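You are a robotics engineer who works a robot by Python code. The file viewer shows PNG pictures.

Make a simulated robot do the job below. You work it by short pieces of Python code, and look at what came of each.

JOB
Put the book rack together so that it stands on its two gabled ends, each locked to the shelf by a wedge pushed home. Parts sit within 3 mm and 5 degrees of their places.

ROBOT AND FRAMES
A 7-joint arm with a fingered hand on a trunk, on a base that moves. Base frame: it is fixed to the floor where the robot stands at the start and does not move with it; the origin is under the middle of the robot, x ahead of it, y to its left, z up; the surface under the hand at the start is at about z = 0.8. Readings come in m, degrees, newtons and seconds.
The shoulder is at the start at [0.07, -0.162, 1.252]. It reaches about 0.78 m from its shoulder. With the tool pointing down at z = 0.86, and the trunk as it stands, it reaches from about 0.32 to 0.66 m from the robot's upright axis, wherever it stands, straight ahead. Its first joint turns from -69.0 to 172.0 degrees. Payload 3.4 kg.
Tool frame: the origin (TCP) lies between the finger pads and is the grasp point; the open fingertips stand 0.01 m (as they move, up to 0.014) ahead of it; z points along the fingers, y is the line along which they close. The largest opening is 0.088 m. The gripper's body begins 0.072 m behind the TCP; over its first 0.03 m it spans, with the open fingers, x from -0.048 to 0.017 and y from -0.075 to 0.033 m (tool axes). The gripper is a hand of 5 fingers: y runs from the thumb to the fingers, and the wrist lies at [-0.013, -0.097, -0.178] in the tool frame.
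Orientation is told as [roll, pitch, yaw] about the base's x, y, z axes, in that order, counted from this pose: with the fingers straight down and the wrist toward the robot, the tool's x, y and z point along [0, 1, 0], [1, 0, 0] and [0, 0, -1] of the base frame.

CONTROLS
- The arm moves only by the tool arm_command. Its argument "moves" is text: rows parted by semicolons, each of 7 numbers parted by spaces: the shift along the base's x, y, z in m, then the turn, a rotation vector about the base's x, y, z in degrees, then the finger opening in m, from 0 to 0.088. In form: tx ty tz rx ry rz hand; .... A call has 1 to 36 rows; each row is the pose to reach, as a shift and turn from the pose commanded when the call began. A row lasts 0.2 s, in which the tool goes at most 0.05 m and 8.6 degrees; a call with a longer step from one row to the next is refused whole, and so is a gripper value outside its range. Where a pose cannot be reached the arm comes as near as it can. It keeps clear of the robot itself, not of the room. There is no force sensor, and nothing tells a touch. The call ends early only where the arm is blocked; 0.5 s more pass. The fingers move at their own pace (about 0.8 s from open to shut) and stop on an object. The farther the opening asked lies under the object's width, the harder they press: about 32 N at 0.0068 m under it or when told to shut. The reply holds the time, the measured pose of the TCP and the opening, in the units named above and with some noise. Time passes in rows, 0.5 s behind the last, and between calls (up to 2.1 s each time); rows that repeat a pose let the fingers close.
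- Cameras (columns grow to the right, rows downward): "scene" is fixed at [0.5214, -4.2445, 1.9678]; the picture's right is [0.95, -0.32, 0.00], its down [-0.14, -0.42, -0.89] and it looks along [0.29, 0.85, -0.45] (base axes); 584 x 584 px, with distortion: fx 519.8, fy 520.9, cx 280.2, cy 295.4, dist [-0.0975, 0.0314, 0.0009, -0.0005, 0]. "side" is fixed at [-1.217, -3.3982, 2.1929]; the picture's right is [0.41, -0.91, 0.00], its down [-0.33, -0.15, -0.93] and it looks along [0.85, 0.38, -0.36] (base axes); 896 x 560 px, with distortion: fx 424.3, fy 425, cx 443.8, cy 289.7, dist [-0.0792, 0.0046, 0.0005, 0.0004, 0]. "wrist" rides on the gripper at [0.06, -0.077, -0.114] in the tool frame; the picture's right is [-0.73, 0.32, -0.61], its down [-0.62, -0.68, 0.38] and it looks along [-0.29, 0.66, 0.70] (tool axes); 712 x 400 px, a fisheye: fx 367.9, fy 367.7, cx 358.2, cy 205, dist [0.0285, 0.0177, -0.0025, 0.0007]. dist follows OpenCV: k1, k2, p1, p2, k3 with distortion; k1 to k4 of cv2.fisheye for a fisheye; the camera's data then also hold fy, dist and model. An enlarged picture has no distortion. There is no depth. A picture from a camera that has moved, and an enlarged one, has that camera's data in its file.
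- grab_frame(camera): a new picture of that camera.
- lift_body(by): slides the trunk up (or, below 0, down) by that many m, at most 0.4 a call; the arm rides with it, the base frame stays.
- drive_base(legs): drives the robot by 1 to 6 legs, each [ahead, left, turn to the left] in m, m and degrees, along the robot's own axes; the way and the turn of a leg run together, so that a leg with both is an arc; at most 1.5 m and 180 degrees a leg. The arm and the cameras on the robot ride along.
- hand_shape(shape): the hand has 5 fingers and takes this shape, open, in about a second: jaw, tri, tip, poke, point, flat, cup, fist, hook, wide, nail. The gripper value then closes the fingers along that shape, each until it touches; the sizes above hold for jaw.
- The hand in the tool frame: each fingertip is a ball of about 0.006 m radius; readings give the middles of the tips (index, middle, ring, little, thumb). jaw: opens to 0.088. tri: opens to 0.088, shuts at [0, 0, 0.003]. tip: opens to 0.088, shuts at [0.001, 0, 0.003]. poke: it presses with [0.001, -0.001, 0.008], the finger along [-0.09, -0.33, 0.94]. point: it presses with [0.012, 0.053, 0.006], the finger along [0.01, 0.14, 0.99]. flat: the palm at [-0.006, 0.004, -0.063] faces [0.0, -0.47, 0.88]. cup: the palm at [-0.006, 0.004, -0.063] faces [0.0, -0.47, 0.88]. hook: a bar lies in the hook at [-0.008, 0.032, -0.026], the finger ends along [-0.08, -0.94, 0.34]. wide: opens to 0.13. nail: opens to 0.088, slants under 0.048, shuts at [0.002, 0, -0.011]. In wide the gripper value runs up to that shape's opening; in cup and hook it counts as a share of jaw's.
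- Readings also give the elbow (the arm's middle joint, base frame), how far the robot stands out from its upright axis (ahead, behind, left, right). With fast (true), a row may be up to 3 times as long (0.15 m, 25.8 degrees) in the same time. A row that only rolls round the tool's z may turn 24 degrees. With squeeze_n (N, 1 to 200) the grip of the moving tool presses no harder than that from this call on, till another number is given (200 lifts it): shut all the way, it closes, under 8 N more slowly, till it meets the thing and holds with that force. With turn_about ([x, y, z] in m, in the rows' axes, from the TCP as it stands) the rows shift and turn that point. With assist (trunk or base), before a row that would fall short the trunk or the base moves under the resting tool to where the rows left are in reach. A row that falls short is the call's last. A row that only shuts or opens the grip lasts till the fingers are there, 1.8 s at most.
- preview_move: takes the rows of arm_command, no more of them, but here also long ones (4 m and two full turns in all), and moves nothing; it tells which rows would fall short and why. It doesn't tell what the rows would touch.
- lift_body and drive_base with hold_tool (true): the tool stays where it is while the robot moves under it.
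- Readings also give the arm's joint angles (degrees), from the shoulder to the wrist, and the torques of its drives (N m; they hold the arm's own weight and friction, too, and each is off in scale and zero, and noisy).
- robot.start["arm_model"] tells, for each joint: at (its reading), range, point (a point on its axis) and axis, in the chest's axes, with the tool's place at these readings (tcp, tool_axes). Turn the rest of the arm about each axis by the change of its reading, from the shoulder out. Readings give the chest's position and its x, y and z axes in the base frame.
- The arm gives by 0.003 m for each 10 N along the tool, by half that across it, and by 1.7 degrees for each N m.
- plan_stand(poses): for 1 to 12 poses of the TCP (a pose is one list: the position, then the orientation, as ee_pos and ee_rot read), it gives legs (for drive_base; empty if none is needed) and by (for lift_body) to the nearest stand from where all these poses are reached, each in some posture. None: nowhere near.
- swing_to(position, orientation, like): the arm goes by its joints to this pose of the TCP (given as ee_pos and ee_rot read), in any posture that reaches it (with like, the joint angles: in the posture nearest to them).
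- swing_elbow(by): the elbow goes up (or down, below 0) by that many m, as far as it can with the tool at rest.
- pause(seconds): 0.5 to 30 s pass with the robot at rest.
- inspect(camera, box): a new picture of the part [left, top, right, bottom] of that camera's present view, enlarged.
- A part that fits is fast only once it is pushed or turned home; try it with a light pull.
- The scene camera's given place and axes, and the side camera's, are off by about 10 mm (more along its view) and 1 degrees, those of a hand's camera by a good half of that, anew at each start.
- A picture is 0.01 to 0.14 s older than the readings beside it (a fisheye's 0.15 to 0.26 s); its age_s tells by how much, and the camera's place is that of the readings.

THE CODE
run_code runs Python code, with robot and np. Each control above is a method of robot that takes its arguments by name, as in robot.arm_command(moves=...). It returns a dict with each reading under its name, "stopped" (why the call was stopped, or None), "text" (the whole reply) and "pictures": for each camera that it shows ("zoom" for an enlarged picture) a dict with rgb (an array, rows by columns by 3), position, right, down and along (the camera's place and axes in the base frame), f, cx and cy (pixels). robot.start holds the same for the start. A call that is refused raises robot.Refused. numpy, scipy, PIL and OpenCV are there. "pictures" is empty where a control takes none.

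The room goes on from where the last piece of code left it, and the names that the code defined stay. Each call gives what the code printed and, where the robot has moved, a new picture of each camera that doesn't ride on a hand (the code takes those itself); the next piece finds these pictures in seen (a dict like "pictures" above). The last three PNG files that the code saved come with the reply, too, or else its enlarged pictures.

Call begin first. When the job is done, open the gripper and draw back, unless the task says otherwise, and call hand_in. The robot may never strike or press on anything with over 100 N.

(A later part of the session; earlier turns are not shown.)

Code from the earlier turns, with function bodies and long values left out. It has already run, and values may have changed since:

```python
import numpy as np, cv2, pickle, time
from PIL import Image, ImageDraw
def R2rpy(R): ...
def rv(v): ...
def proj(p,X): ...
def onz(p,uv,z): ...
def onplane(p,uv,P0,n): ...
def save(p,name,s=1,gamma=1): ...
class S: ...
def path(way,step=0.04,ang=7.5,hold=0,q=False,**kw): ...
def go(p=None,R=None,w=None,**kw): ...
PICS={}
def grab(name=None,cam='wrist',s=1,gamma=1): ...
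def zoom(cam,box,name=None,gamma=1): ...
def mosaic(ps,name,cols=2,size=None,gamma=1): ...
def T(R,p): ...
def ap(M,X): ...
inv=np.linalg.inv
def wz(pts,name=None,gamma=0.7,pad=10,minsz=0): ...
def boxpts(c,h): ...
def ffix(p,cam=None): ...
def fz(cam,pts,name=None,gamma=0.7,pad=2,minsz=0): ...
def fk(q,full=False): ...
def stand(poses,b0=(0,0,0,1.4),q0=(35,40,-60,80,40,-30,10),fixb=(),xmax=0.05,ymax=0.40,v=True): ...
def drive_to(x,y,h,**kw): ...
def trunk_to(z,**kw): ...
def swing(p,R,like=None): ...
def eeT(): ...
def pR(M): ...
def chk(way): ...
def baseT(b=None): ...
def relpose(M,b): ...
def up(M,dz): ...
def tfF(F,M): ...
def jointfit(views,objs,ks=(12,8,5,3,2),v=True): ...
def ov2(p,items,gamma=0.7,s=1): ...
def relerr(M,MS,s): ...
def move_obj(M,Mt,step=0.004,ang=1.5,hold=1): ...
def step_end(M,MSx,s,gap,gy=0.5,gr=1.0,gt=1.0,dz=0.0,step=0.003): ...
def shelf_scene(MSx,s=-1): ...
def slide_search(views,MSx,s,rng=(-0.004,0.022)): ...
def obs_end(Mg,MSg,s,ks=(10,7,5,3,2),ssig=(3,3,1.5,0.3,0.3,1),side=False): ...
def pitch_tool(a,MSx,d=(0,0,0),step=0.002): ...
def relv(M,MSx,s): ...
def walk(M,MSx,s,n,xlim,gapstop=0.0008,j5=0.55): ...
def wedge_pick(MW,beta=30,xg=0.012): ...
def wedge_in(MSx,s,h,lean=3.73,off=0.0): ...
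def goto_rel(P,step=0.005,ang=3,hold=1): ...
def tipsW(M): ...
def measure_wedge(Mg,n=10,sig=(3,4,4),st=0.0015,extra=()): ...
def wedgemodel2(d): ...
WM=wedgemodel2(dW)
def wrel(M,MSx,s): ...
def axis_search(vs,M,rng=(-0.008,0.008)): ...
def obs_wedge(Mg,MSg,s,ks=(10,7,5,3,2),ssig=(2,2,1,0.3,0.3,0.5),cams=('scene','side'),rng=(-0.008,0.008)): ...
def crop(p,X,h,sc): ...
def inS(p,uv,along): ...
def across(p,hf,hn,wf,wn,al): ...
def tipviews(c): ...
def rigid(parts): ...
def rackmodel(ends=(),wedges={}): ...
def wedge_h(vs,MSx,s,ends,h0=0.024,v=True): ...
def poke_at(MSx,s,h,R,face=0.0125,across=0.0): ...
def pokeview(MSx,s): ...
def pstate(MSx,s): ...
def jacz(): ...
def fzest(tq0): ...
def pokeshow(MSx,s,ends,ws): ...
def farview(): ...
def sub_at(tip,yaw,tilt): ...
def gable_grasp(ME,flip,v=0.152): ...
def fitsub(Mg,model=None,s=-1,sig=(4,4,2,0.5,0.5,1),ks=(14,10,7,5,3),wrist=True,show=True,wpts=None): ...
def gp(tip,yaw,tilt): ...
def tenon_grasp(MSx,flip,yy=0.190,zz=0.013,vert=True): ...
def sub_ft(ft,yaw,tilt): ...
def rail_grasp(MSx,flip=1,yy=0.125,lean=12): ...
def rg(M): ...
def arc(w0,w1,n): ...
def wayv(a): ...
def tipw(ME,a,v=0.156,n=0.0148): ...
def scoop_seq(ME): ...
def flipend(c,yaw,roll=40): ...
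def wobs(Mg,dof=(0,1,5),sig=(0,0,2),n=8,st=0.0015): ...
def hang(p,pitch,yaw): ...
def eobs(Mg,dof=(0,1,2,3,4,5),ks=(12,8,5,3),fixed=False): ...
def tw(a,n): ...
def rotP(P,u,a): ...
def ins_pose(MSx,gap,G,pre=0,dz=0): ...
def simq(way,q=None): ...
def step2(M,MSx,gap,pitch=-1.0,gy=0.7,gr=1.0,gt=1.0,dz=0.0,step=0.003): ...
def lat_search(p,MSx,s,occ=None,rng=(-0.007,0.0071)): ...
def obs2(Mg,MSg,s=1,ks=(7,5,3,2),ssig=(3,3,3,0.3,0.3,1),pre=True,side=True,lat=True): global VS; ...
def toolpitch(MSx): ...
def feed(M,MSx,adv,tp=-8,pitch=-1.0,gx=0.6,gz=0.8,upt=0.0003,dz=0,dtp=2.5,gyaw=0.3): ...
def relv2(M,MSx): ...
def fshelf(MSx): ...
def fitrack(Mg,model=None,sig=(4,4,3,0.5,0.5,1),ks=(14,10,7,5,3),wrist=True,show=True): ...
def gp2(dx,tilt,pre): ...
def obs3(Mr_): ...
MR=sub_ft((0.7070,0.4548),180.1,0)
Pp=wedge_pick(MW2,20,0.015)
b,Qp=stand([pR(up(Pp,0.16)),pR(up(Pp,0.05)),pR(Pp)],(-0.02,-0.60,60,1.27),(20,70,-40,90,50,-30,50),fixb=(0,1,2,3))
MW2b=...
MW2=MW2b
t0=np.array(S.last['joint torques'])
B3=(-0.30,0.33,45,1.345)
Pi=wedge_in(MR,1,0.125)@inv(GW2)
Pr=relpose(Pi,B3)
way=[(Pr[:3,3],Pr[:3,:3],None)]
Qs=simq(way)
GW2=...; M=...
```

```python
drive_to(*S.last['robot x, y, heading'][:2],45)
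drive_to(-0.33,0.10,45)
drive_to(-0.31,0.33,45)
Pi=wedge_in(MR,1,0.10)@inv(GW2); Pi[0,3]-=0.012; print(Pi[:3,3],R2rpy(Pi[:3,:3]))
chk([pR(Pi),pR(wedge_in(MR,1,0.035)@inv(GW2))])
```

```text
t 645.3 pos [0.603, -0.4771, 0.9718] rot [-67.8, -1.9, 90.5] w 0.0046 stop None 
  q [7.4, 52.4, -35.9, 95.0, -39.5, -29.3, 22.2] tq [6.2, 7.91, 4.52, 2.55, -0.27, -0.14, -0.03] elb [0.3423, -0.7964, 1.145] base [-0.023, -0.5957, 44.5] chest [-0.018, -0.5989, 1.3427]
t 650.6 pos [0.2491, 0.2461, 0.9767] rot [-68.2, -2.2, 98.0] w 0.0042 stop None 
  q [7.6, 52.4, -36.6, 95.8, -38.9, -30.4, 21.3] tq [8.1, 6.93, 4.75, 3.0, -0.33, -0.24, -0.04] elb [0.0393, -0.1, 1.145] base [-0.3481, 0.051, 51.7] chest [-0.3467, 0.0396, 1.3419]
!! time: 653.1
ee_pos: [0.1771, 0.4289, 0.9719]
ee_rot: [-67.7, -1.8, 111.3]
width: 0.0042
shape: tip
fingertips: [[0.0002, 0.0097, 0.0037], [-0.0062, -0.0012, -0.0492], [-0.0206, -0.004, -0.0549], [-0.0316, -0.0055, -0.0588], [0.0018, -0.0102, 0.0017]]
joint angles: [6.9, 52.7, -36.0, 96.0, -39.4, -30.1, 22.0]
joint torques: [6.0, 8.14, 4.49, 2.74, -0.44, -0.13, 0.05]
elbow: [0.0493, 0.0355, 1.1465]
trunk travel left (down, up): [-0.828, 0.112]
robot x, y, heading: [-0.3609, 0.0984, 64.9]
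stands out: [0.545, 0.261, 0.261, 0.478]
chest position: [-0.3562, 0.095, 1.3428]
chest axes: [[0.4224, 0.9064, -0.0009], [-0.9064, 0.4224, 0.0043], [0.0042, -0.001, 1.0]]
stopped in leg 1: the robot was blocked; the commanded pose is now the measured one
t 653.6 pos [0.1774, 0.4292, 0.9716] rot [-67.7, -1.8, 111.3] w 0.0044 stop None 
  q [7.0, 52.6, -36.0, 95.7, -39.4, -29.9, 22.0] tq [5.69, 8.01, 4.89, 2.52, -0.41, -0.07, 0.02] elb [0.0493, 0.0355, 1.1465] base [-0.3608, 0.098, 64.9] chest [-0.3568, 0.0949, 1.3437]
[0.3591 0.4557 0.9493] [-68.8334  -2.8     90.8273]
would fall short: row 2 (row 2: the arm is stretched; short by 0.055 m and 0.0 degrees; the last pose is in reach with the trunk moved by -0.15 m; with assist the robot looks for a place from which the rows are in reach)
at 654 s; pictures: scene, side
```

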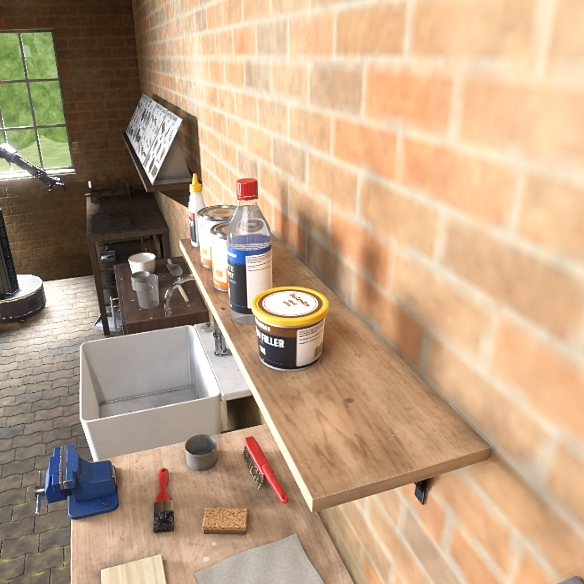

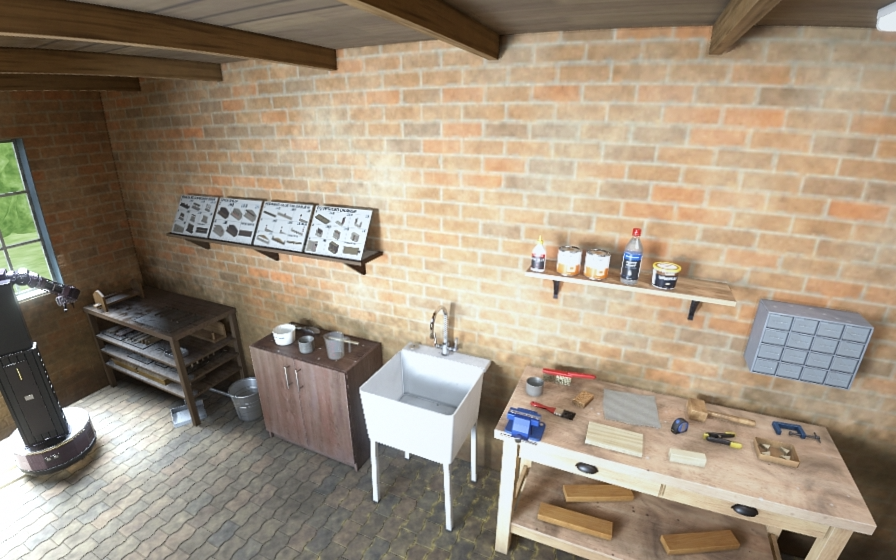

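```python
a=zoom('side',[0,370,150,520]); b=zoom('scene',[0,240,110,350]); 
mosaic([a,b],'m',cols=2,size=950)
print(a['rgb'].shape)
g=ffix(grab(cam='side'),'side'); print(proj(g,[[-0.36,0.1,0],[-0.62,0.1,0],[-0.36,0.36,0],[-0.55,0.3,0],[-0.36,0.734,0],[-0.8,0.734,0]]))
for uv in [(0,478),(44,465),(20,472)]: print(onz(g,uv,0))
print([ (k,p['cam'] if 'cam' in p else '',p['rgb'].shape) for k,p in PICS.items()][:12])
s0=robot.start['pictures']['side']['rgb']; save(s0[360:560,0:200],'m2.png',s=5,gamma=2.0)
```

```text
(563, 896, 3)
[[ 61.0048 454.7584]
 [ 23.9424 476.7903]
 [ 44.9767 443.3482]
 [ 22.2171 460.9133]
 [ 24.2509 428.2936]
 [-36.1017 460.2435]]
[-0.7219  0.2484  0.    ]
[-0.4826  0.0981  0.    ]
[-0.6132  0.1818  0.    ]
[('a1', '', (400, 712, 3)), ('a2', '', (400, 712, 3)), ('b1', '', (712, 712, 3)), ('b2', '', (712, 712, 3)), ('b3', '', (712, 712, 3)), ('s1', 'side', (563, 896, 3)), ('s2', 'scene', (584, 584, 3)), ('c0', 'wrist', (712, 712, 3)), ('c1', 'wrist', (712, 712, 3)), ('c2', 'wrist', (712, 712, 3)), ('c3', 'wrist', (712, 712, 3)), ('c4', 'wrist', (712, 712, 3))]
at 654 s; pictures: m.png, m2.png
```

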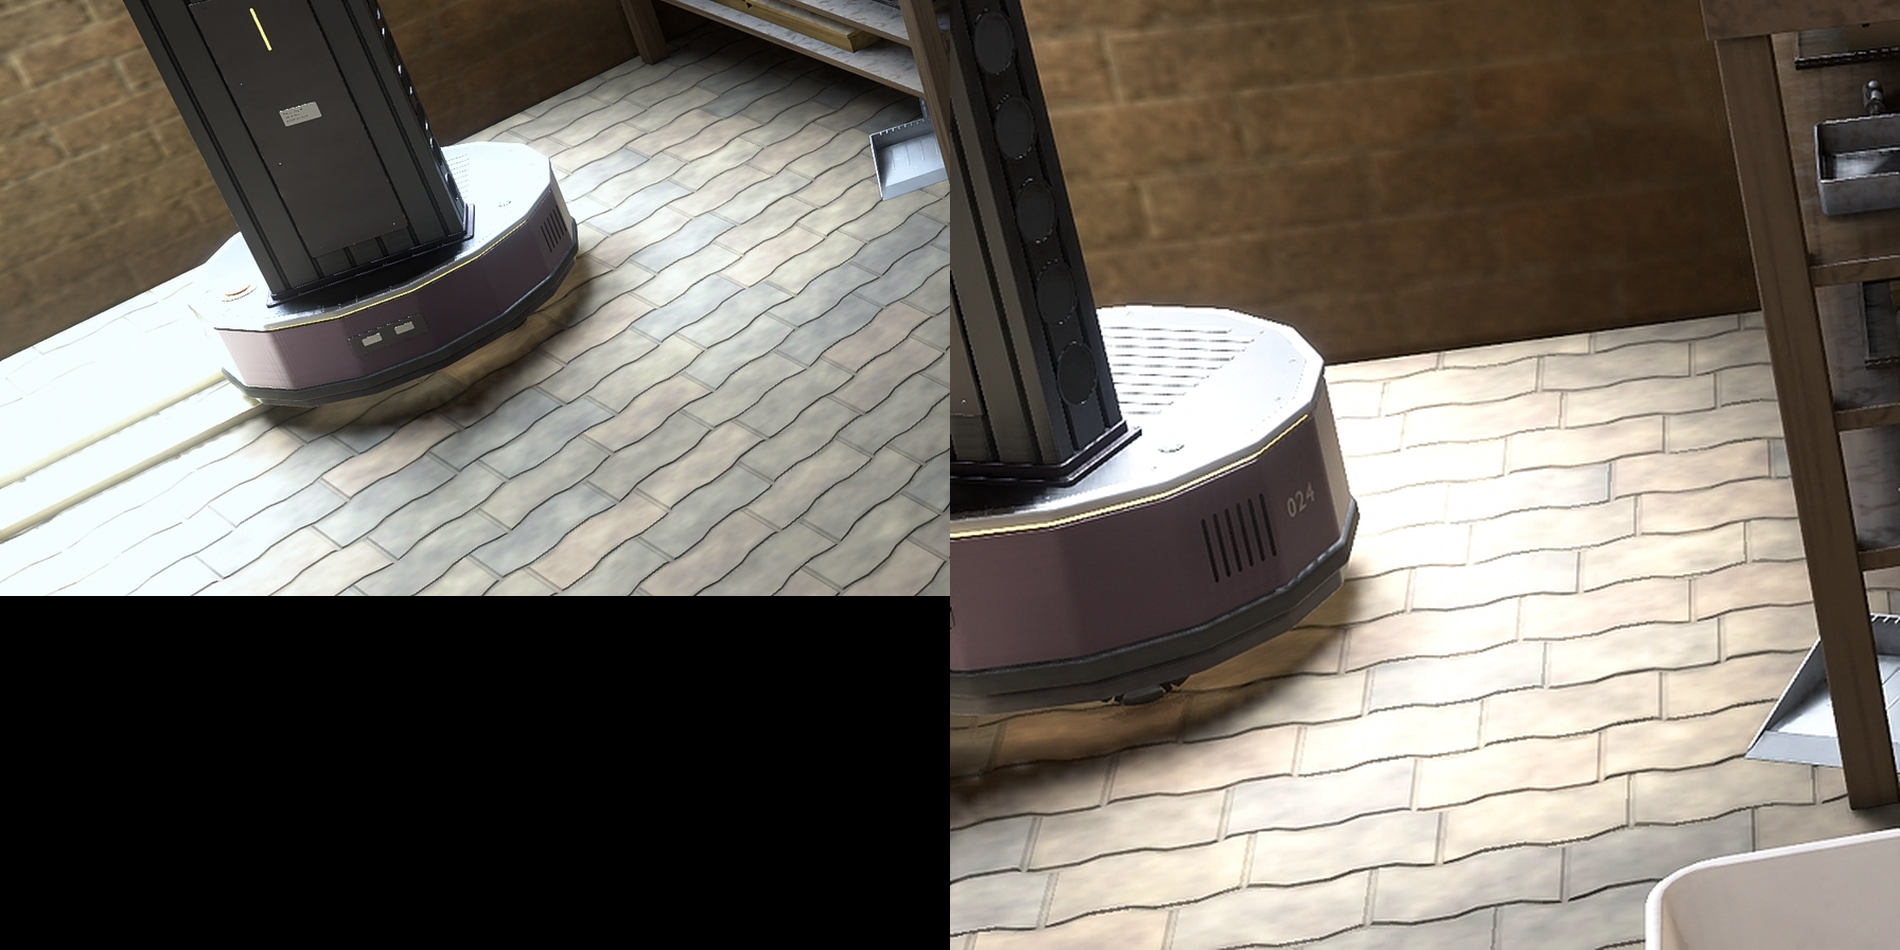

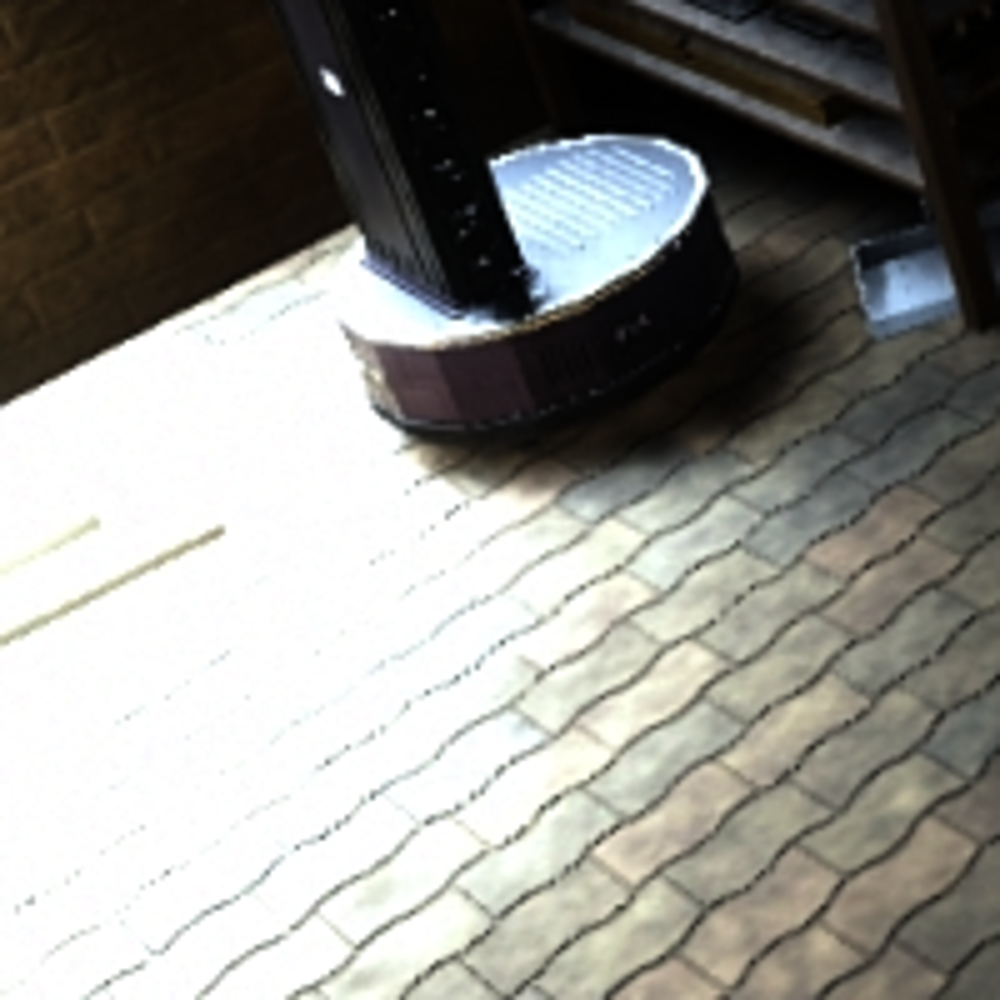

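```python
bx,by,bh=S.last['robot x, y, heading']
drive_to(bx+0.09,by-0.13,bh)
bx,by,bh=S.last['robot x, y, heading']
drive_to(-0.17,-0.12,bh)
s1=grab(cam='side')['rgb']
def cr(a): return Image.fromarray((255*(a[420:520,0:100]/255.)**3).astype(np.uint8)).resize((900,900),Image.BICUBIC)
mosaic([cr(s0),cr(s1)],'m',cols=2)
a=zoom('side',[0,430,80,510]); save(a,'m2.png',s=1.5,gamma=1.5); PL=ffix(a,'side')
```

```text
t 656.2 pos [0.2663, 0.2987, 0.9716] rot [-67.8, -1.7, 111.4] w 0.0045 stop None 
  q [6.9, 52.7, -35.8, 95.5, -39.6, -29.5, 22.3] tq [5.96, 7.72, 4.3, 2.71, -0.32, -0.11, -0.01] elb [0.1388, -0.0961, 1.1472] base [-0.2724, -0.0358, 64.9] chest [-0.2689, -0.0358, 1.3422]
t 658.9 pos [0.372, 0.2129, 0.9728] rot [-67.8, -1.7, 111.4] w 0.0022 stop None 
  q [6.9, 52.7, -35.8, 95.5, -39.6, -29.5, 22.3] tq [5.84, 7.94, 4.29, 3.02, -0.34, -0.16, 0.02] elb [0.2432, -0.1778, 1.1476] base [-0.1649, -0.1177, 65.1] chest [-0.1619, -0.12, 1.3434]
at 659 s; pictures: scene, side, m.png, m2.png
```

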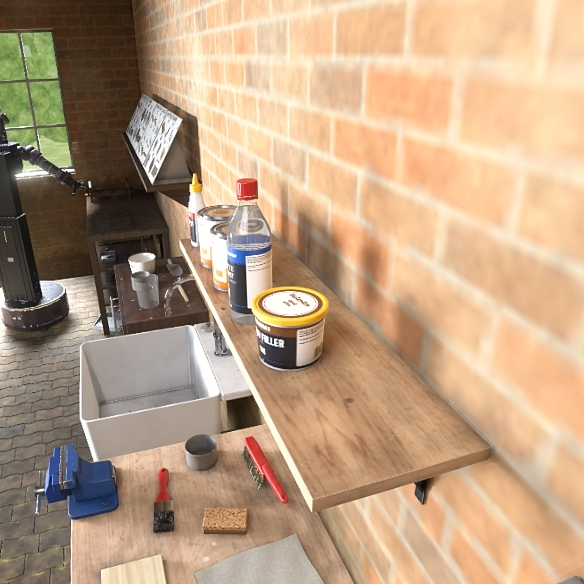

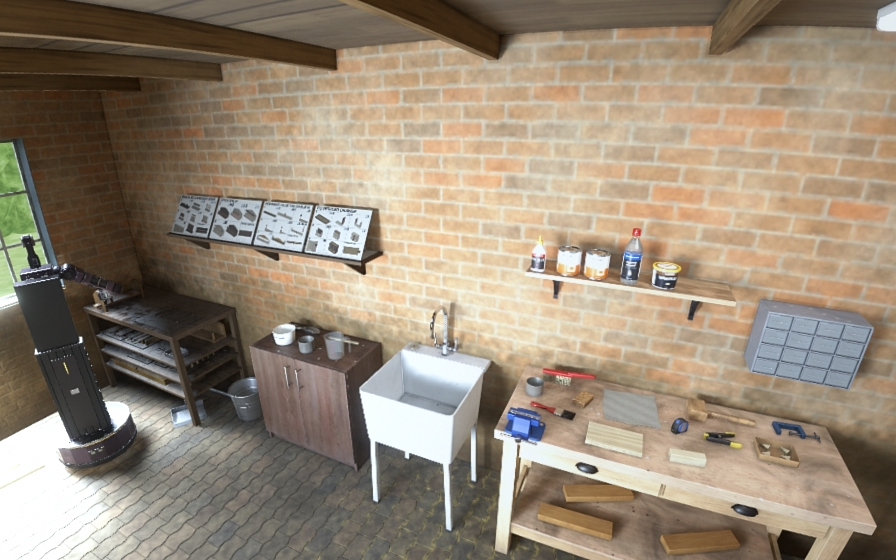

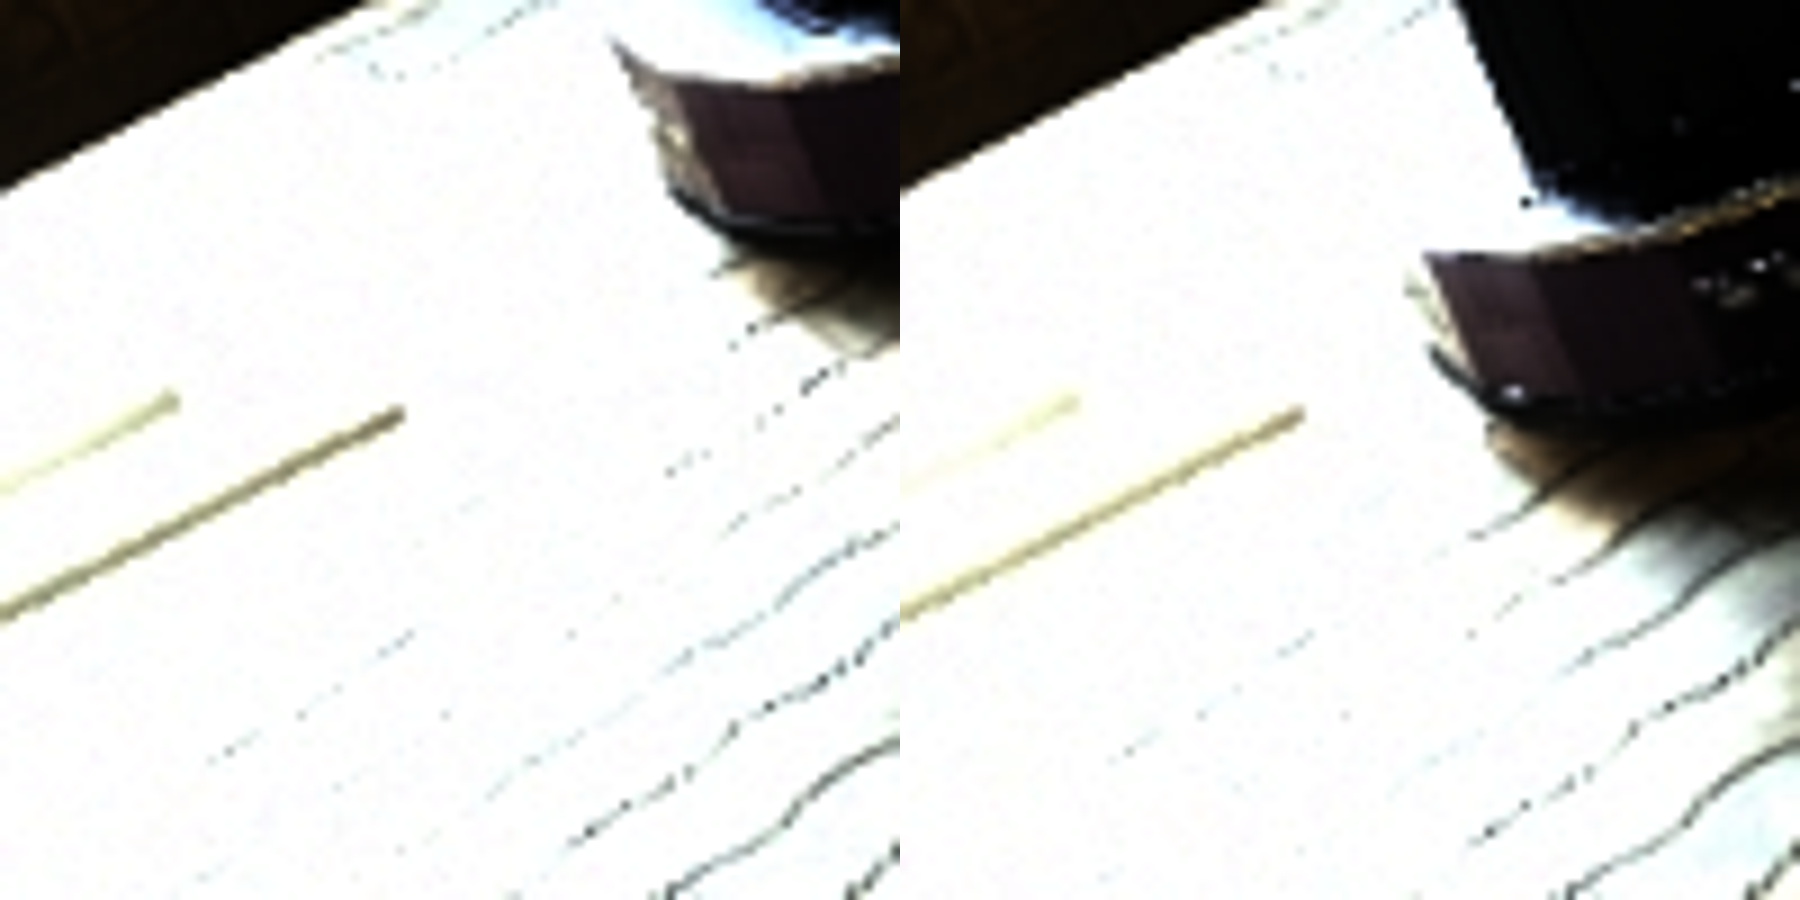

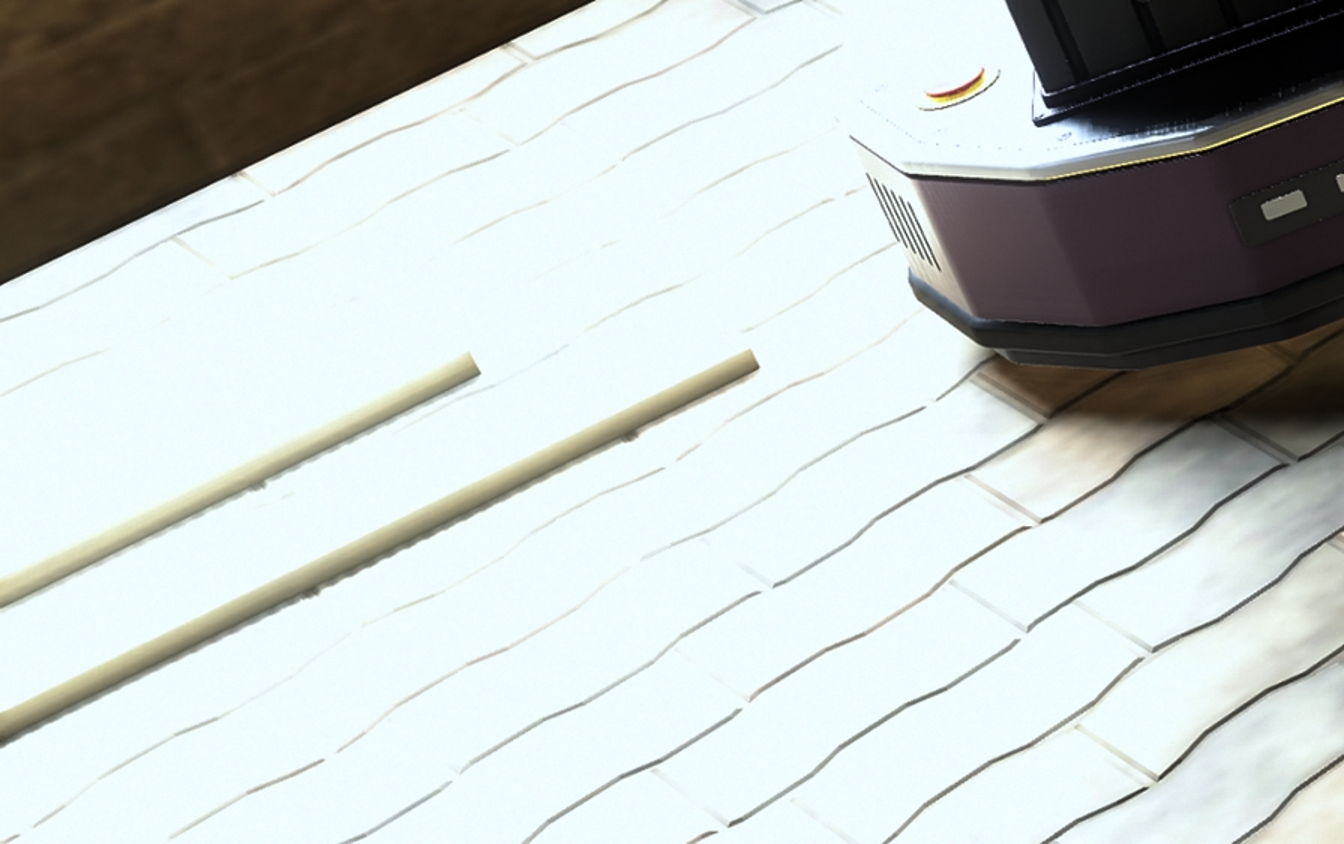

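```python
for uv in [(758,368),(480,374),(0,742),(0,606)]: print(onz(PL,np.array(uv)/1.5,0))
print(S.last['fingertips'])
M,vs=measure_wedge(eeT()@GW2,n=10,extra=('scene','side')); Gn=inv(eeT())@M; print(Gn)
mosaic([ov2(v,[(M,WM)]) for v in vs],'m',cols=3,size=650)
```

```text
[-0.4866  0.0713  0.    ]
[-0.5775  0.26    0.    ]
[-0.8693  0.1309  0.    ]
[-0.8212  0.2916  0.    ]
[[0.0002, 0.0097, 0.0037], [-0.0062, -0.0012, -0.0492], [-0.0206, -0.004, -0.0549], [-0.0316, -0.0055, -0.0588], [0.0003, -0.0108, 0.0029]]
score 153
tips in wedge frame [[15.3, 2.4, 10.5], [16.1, 2.2, -10.0]]
[[ 0.9116  0.4104  0.0256 -0.015 ]
 [-0.0482  0.0448  0.9978 -0.0001]
 [ 0.4084 -0.9108  0.0607 -0.001 ]
 [ 0.      0.      0.      1.    ]]
at 659 s; pictures: m.png
```

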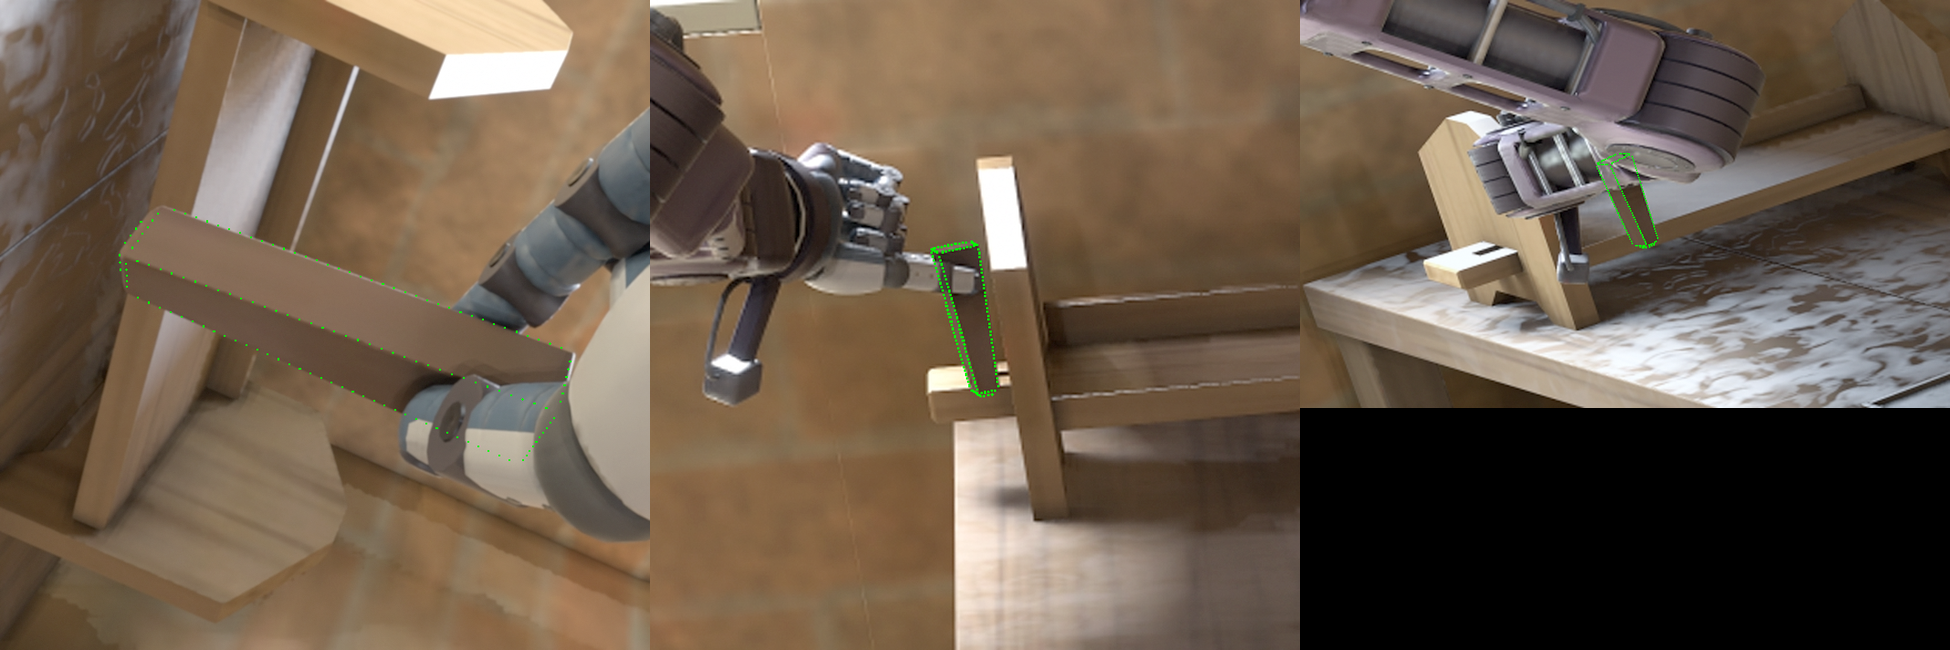

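```python
GW2=Gn
Pin=[wedge_in(MR,1,h)@inv(GW2) for h in (0.115,0.085,0.035)]; Pin[0][0,3]-=0.04
poses=[pR(P) for P in Pin]
for b0 in [(-0.15,0.0,65,1.343),(-0.15,0.08,65,1.343),(-0.15,0.0,75,1.343)]:
    b,Q=stand(poses,b0,(15,50,-45,80,-40,-30,40),fixb=(0,1,2,3))
    pp,RR,pts,_=fk(Q[-1],True); print('   elbow',np.round(ap(baseT(b),pts[3]),2),'wrist',np.round(ap(baseT(b),pts[5]),2))
```

```text
base [-0.15   0.    65.     1.343] cost 0.63 margin [ 91.  39.  97.  36. 101.  31. 126.]
[[ 25.  20. -38.  74. -45. -50.  10.]
 [ 31.  23. -46.  59. -48. -44.  25.]
 [ 35.  16. -50.  38. -63. -39.  46.]]
   elbow [0.16 0.14 1.11] wrist [0.22 0.35 0.95]
base [-0.15   0.08  65.     1.343] cost 0.32 margin [ 73.  45. 119.  52.  99.  34. 143.]
[[  7.  22. -23.  92. -46. -47.  -0.]
 [ 11.  26. -26.  80. -50. -41.  12.]
 [ 14.  22. -28.  65. -65. -36.  29.]]
   elbow [0.16 0.12 1.07] wrist [0.22 0.35 0.95]
base [-0.15   0.    75.     1.343] cost 0.39 margin [ 79.  46. 118.  48.  99.  33. 135.]
[[ 13.  23. -19.  81. -47. -48.   4.]
 [ 18.  27. -25.  68. -50. -42.  18.]
 [ 22.  23. -29.  50. -65. -37.  37.]]
   elbow [0.16 0.13 1.09] wrist [0.22 0.35 0.95]
at 659 s; pictures: none, as the robot has not moved
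```

```python
go(S.p+[-0.07,0,0],rv([0,0,-20])@S.R,step=0.012,ang=3,q=True)
drive_to(-0.15,0.08,65.1)
Pi=wedge_in(MR,1,0.095)@inv(GW2); Pi[0,3]-=0.012
way=[(Pi[:3,3]+[-0.02,0,0.01],Pi[:3,:3],None),pR(Pi)+(None,)]
if chk(way+[pR(Pin[-1])]):
    path(way,step=0.008,ang=3,hold=1)
    Mw2,MRn=obs_wedge(eeT()@GW2,MR,1,ssig=(3,3,3,0.3,0.3,0.5))
```

```text
t 663.7 pos [0.3203, 0.4138, 0.9717] rot [-67.6, -1.9, 91.1] w 0.0021 stop None 
  q [7.7, 36.3, -37.9, 103.5, -40.2, -62.8, 10.7] tq [6.05, 4.62, 3.18, 3.84, -0.63, -0.03, -0.03] elb [0.2015, 0.0558, 1.0897] base [-0.1488, 0.0837, 64.8] chest [-0.1472, 0.0812, 1.3421]
every row is in reach
t 666.1 pos [0.3574, 0.4545, 0.9448] rot [-69.6, -2.4, 92.6] w 0.0039 stop None 
  q [14.7, 32.3, -38.3, 85.5, -44.8, -51.2, 16.5] tq [7.4, 4.79, 3.5, 3.67, -0.47, -0.09, -0.03] elb [0.2006, 0.0931, 1.0855] base [-0.1488, 0.0837, 64.8] chest [-0.1461, 0.0804, 1.3429]
  err mm [-0.1919 -0.2568  0.5155] deg [-0.1885 -0.0101 -0.2474]
axis shift -1.0 (score 94)
joint {(0, 0): (120, 0.33), (0, 1): (353, 0.64), (1, 0): (147, 0.47), (1, 1): (990, 0.82), (2, 0): (88, 0.54), (2, 1): (1032, 0.37)} cam shift mm [-0.1 -0.2 -0.  -0. ]
wedge tip: across -2.6, from face 21.1, above tenon 20.1 | head: across 0.4, from face 25.7, above 95.8 | rot [0.3 2.3 0.4]
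tips in wedge frame [[16.5, -0.3, 10.8], [16.8, -0.3, -8.5]]
shelf [0.5526 0.4531 0.8456] [ 0.06  0.19 90.17]
at 666 s; pictures: scene, side, m.png
```

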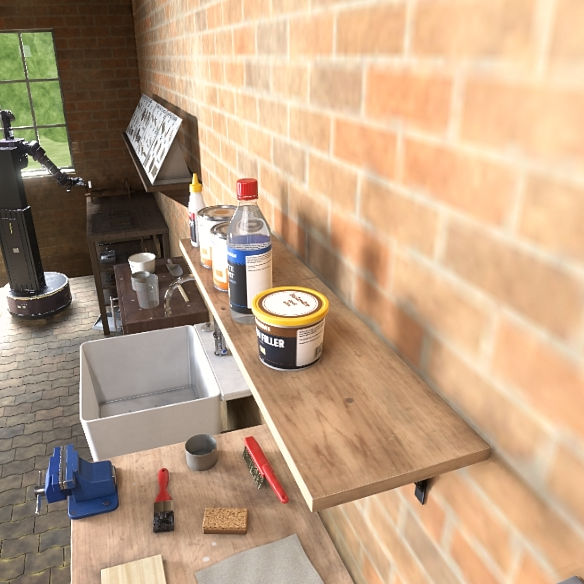

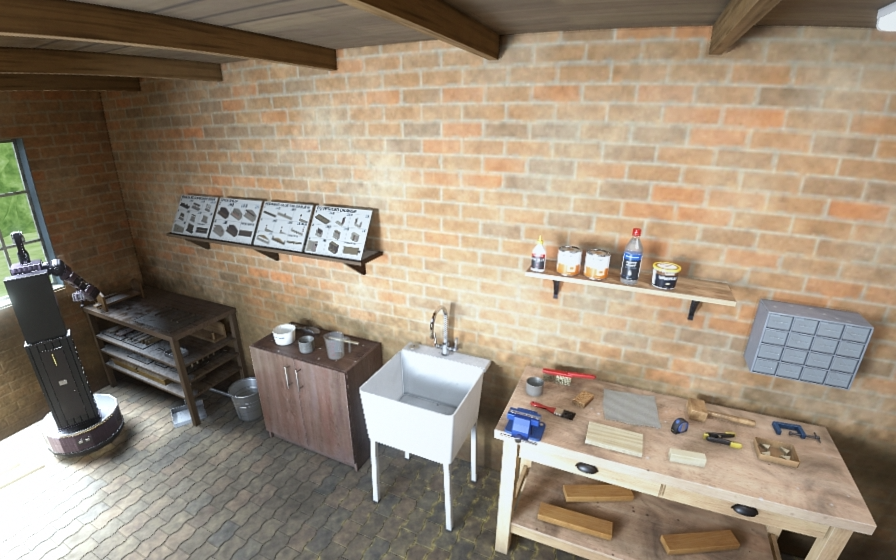

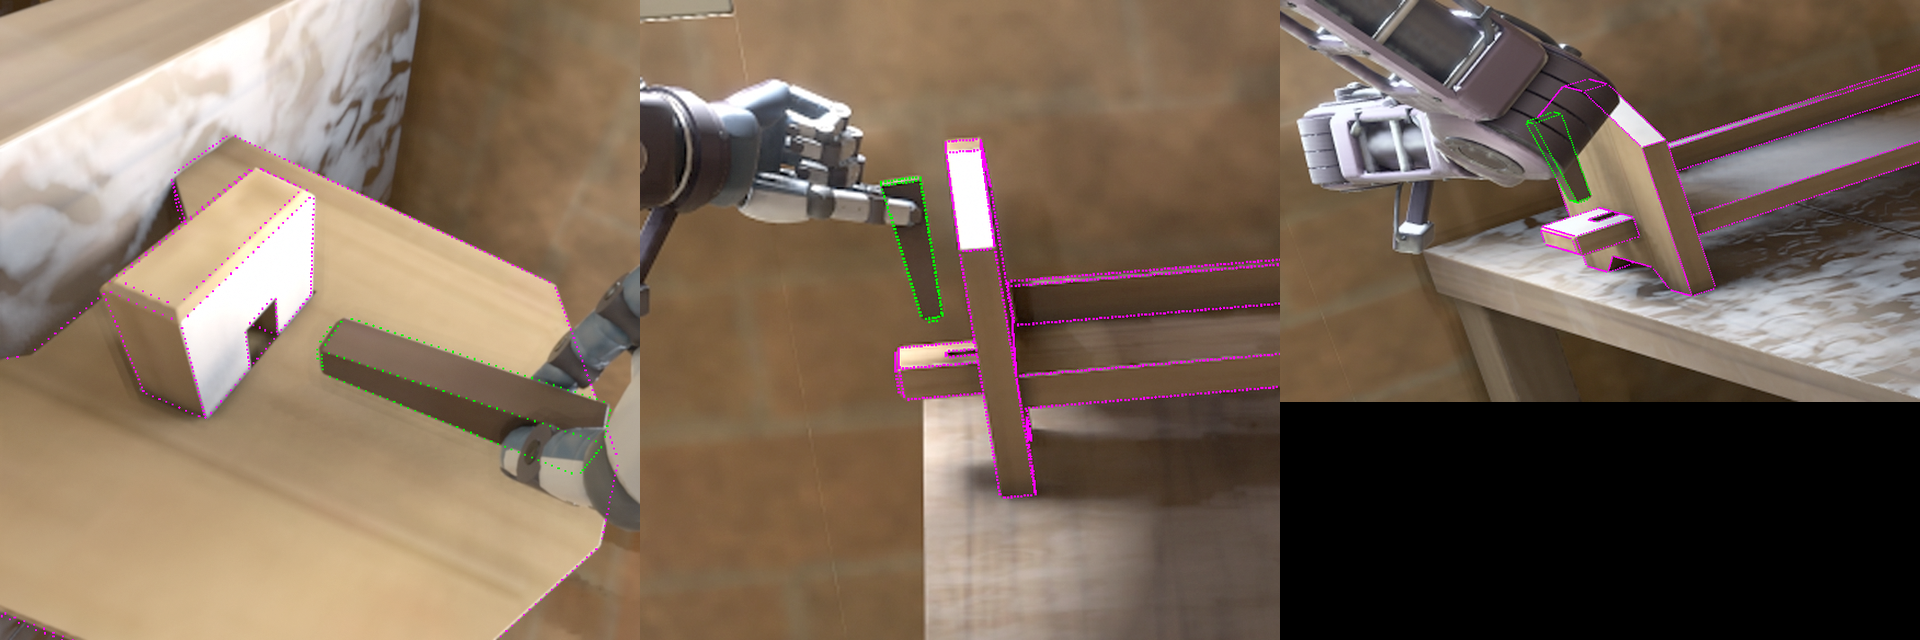

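```python
def wtarget(MSx,h,face,across=0.0,lean=3.73):
    M=wedge_in(MSx,1,h,lean=lean); t=ap(inv(MSx)@M,[0.0759,0,0]); return T(np.eye(3),MSx[:3,:3]@[across-t[0],0.168+face-t[1],0])@M
Mt=wtarget(MRn,0.082,0.0085); Gc=inv(eeT())@Mw2
move_obj(Mw2,Mt,step=0.003)
Mw2,MRn=obs_wedge(eeT()@Gc,MRn,1,ssig=(2,2,2,0.3,0.3,0.5))
def tipv(MSx):
    c=ap(MSx,[0,0.177,0.02]); z=wz(boxpts(c,(0.016,0.016,0.016)),pad=2); ims=[Image.fromarray(z['rgb']).resize((660,660),Image.BICUBIC)]; ps=[z]
    for cam in ('scene','side'):
        a=fz(cam,boxpts(c,(0.03,0.03,0.03))); uv=proj(a,c)[0]; k=np.linalg.norm(proj(a,c+[0,0,0.032])[0]-uv)
        ims.append(Image.fromarray(a['rgb']).crop((uv[0]-k,uv[1]-k,uv[0]+k,uv[1]+k)).resize((660,660),Image.BICUBIC)); ps.append(a)
    mosaic(ims,'m2',cols=3,gamma=0.7); return ps
ps=tipv(MRn)
```

```text
axis shift 0.5 (score 107)
joint {(0, 0): (114, 0.81), (0, 1): (319, 0.79), (1, 0): (150, 0.87), (1, 1): (970, 0.76), (2, 0): (109, 0.34), (2, 1): (1024, 0.38)} cam shift mm [-0.2 -0.5 -0.2 -0.2]
wedge tip: across 4.5, from face 9.1, above tenon 6.4 | head: across 1.3, from face 14.9, above 82.0 | rot [-0.6 -2.6 -2.8]
tips in wedge frame [[15.4, 0.4, 10.6], [15.6, -0.8, -8.5]]
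shelf [0.5528 0.4527 0.8442] [ 0.05  0.24 90.18]
at 668 s; pictures: scene, side, m.png, m2.png
```

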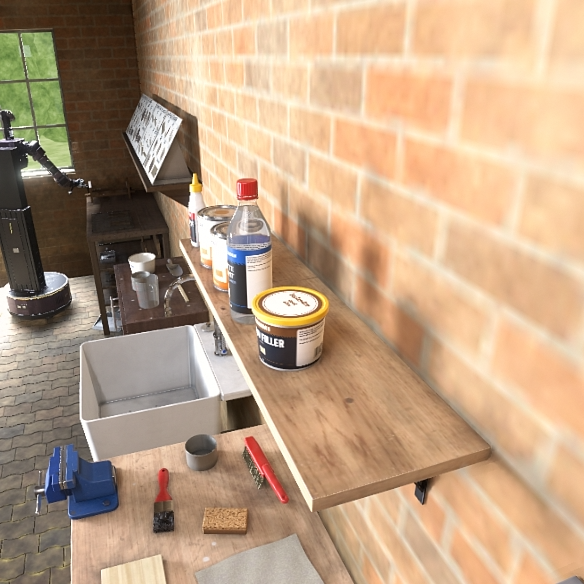

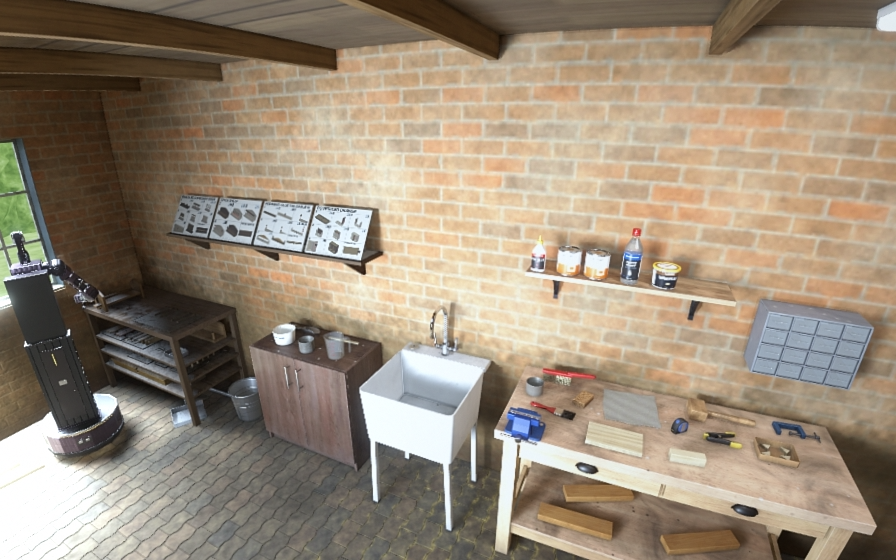

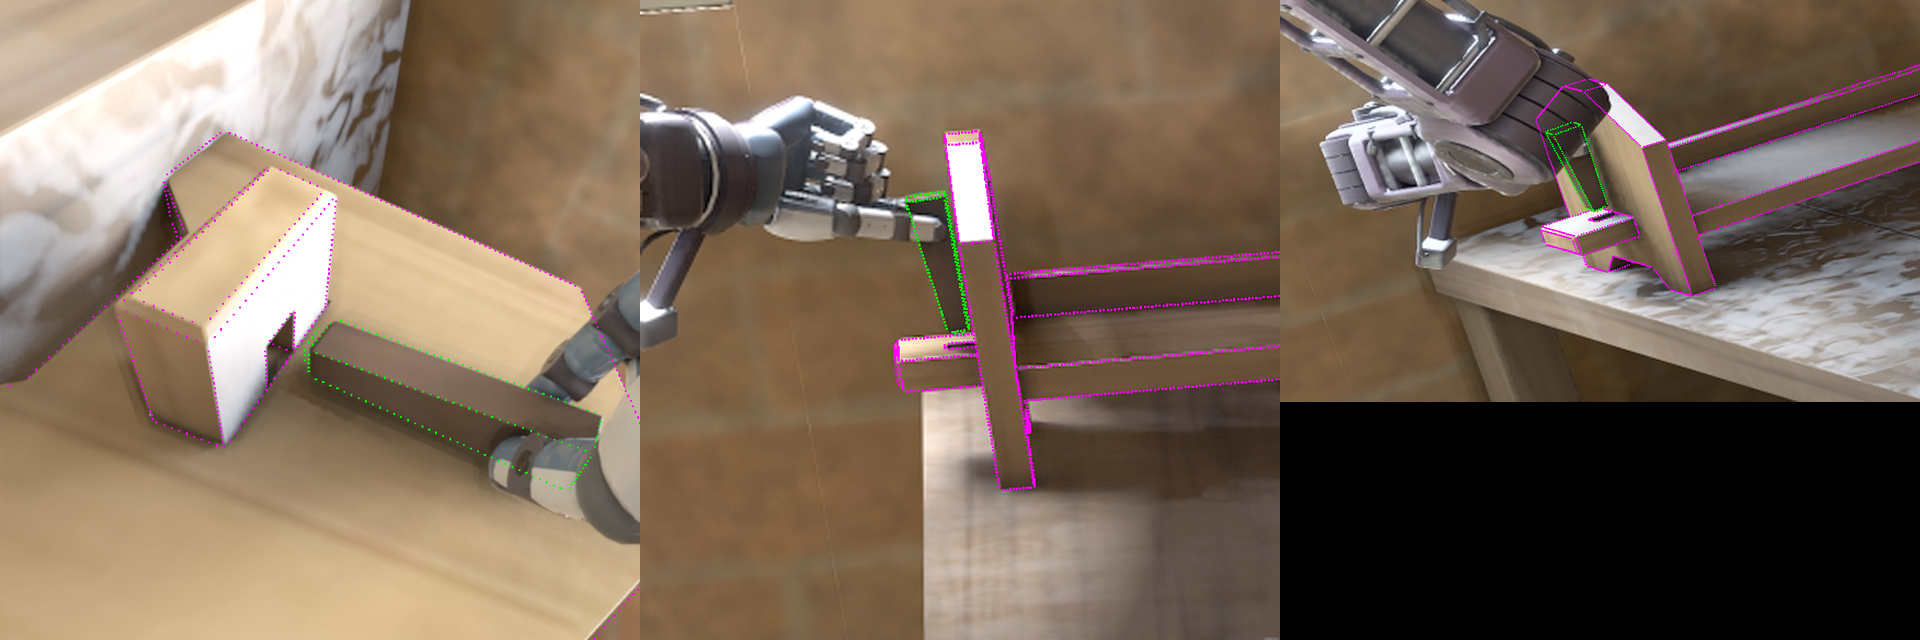

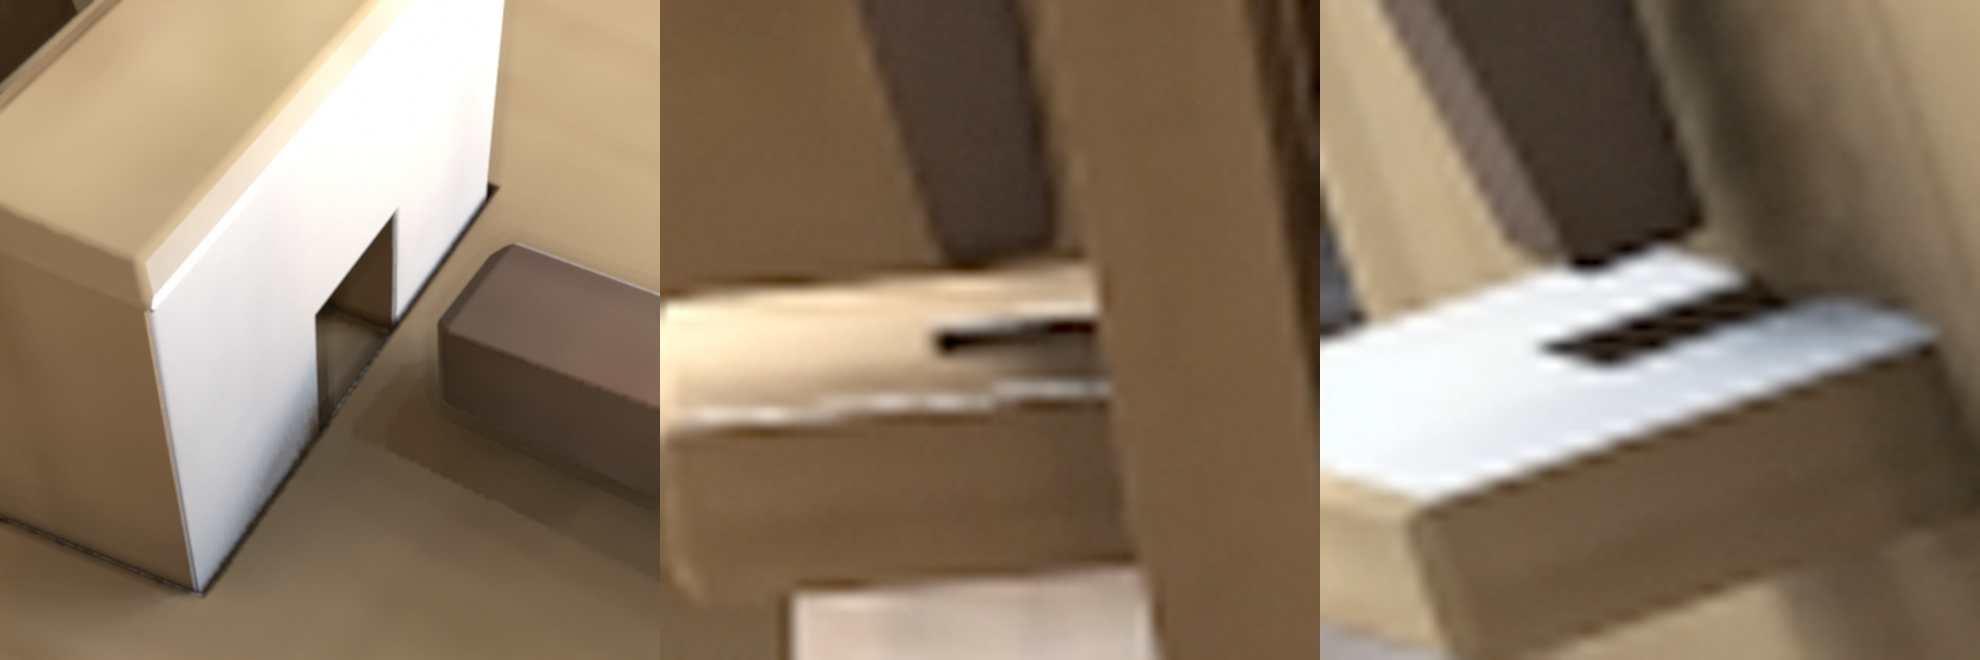

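```python
def manual(ps,MSx,hole,wed,inside):
    z=ps[0]; k=z['rgb'].shape[1]/660; Mi=inv(MSx)
    H=np.array([ap(Mi,onplane(z,np.array(uv)*k,ap(MSx,[0,0,0.0175]),MSx[:3,2])) for uv in hole]); print('hole corners',np.round(H*1e3,1).tolist())
    # hole's outer edge is 13.2 wide at y=0.1857: use that plane instead of the grazing top plane
    H=np.array([ap(Mi,onplane(z,np.array(uv)*k,ap(MSx,[0,0.1857,0]),MSx[:3,1])) for uv in hole]); print('hole corners',np.round(H*1e3,1).tolist())
    W=np.array([ap(Mi,onplane(z,np.array(uv)*k,ap(MSx,[0,0.1857-inside,0]),MSx[:3,1])) for uv in wed]); print('wedge corners',np.round(W*1e3,1).tolist())
    print('offset across %.1f, above %.1f'%((W[:,0].mean()-H[:,0].mean())*1e3,(W[:,2].mean()-H[:,2].mean())*1e3))
manual(ps,MRn,[(317,316),(398,209)],[(447,325),(515,245)],0.0017)
# side camera
a=ps[2]; c=ap(MRn,[0,0.177,0.02]); uv0=proj(a,c)[0]; k=np.linalg.norm(proj(a,c+[0,0,0.032])[0]-uv0)
def sp(uv): return uv0+(np.array(uv)-[1320,0]-330)*k/330
for name,uv,y in [('hole near outer',(1607,366),0.1857),('hole far outer',(1540,348),0.1857),('wedge near outer',(1565,250),0.184),('wedge far outer',(1508,232),0.184)]:
    print(name,np.round(ap(inv(MRn),onplane(a,sp(uv),ap(MRn,[0,y,0]),MRn[:3,1]))*1e3,1))
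```

```text
hole corners [[-6.1, 185.3, 17.5], [6.7, 185.4, 17.5]]
hole corners [[-6.4, 185.7, 17.7], [6.5, 185.7, 17.6]]
wedge corners [[-1.4, 184.0, 26.5], [8.9, 184.0, 27.4]]
offset across 3.7, above 9.3
hole near outer [-10.9 185.7  21.7]
hole far outer [ -0.1 185.7  21.6]
wedge near outer [ -6.5 184.   32.1]
wedge far outer [  2.5 184.   32.4]
at 668 s; pictures: none, as the robot has not moved
```

```python
go(S.p+MRn[:3,:3]@[-0.0036,-0.0005,-0.004],step=0.002,hold=1,q=True)
ps=tipv(MRn)
```

```text
at 669 s; pictures: scene, side, m2.png
```

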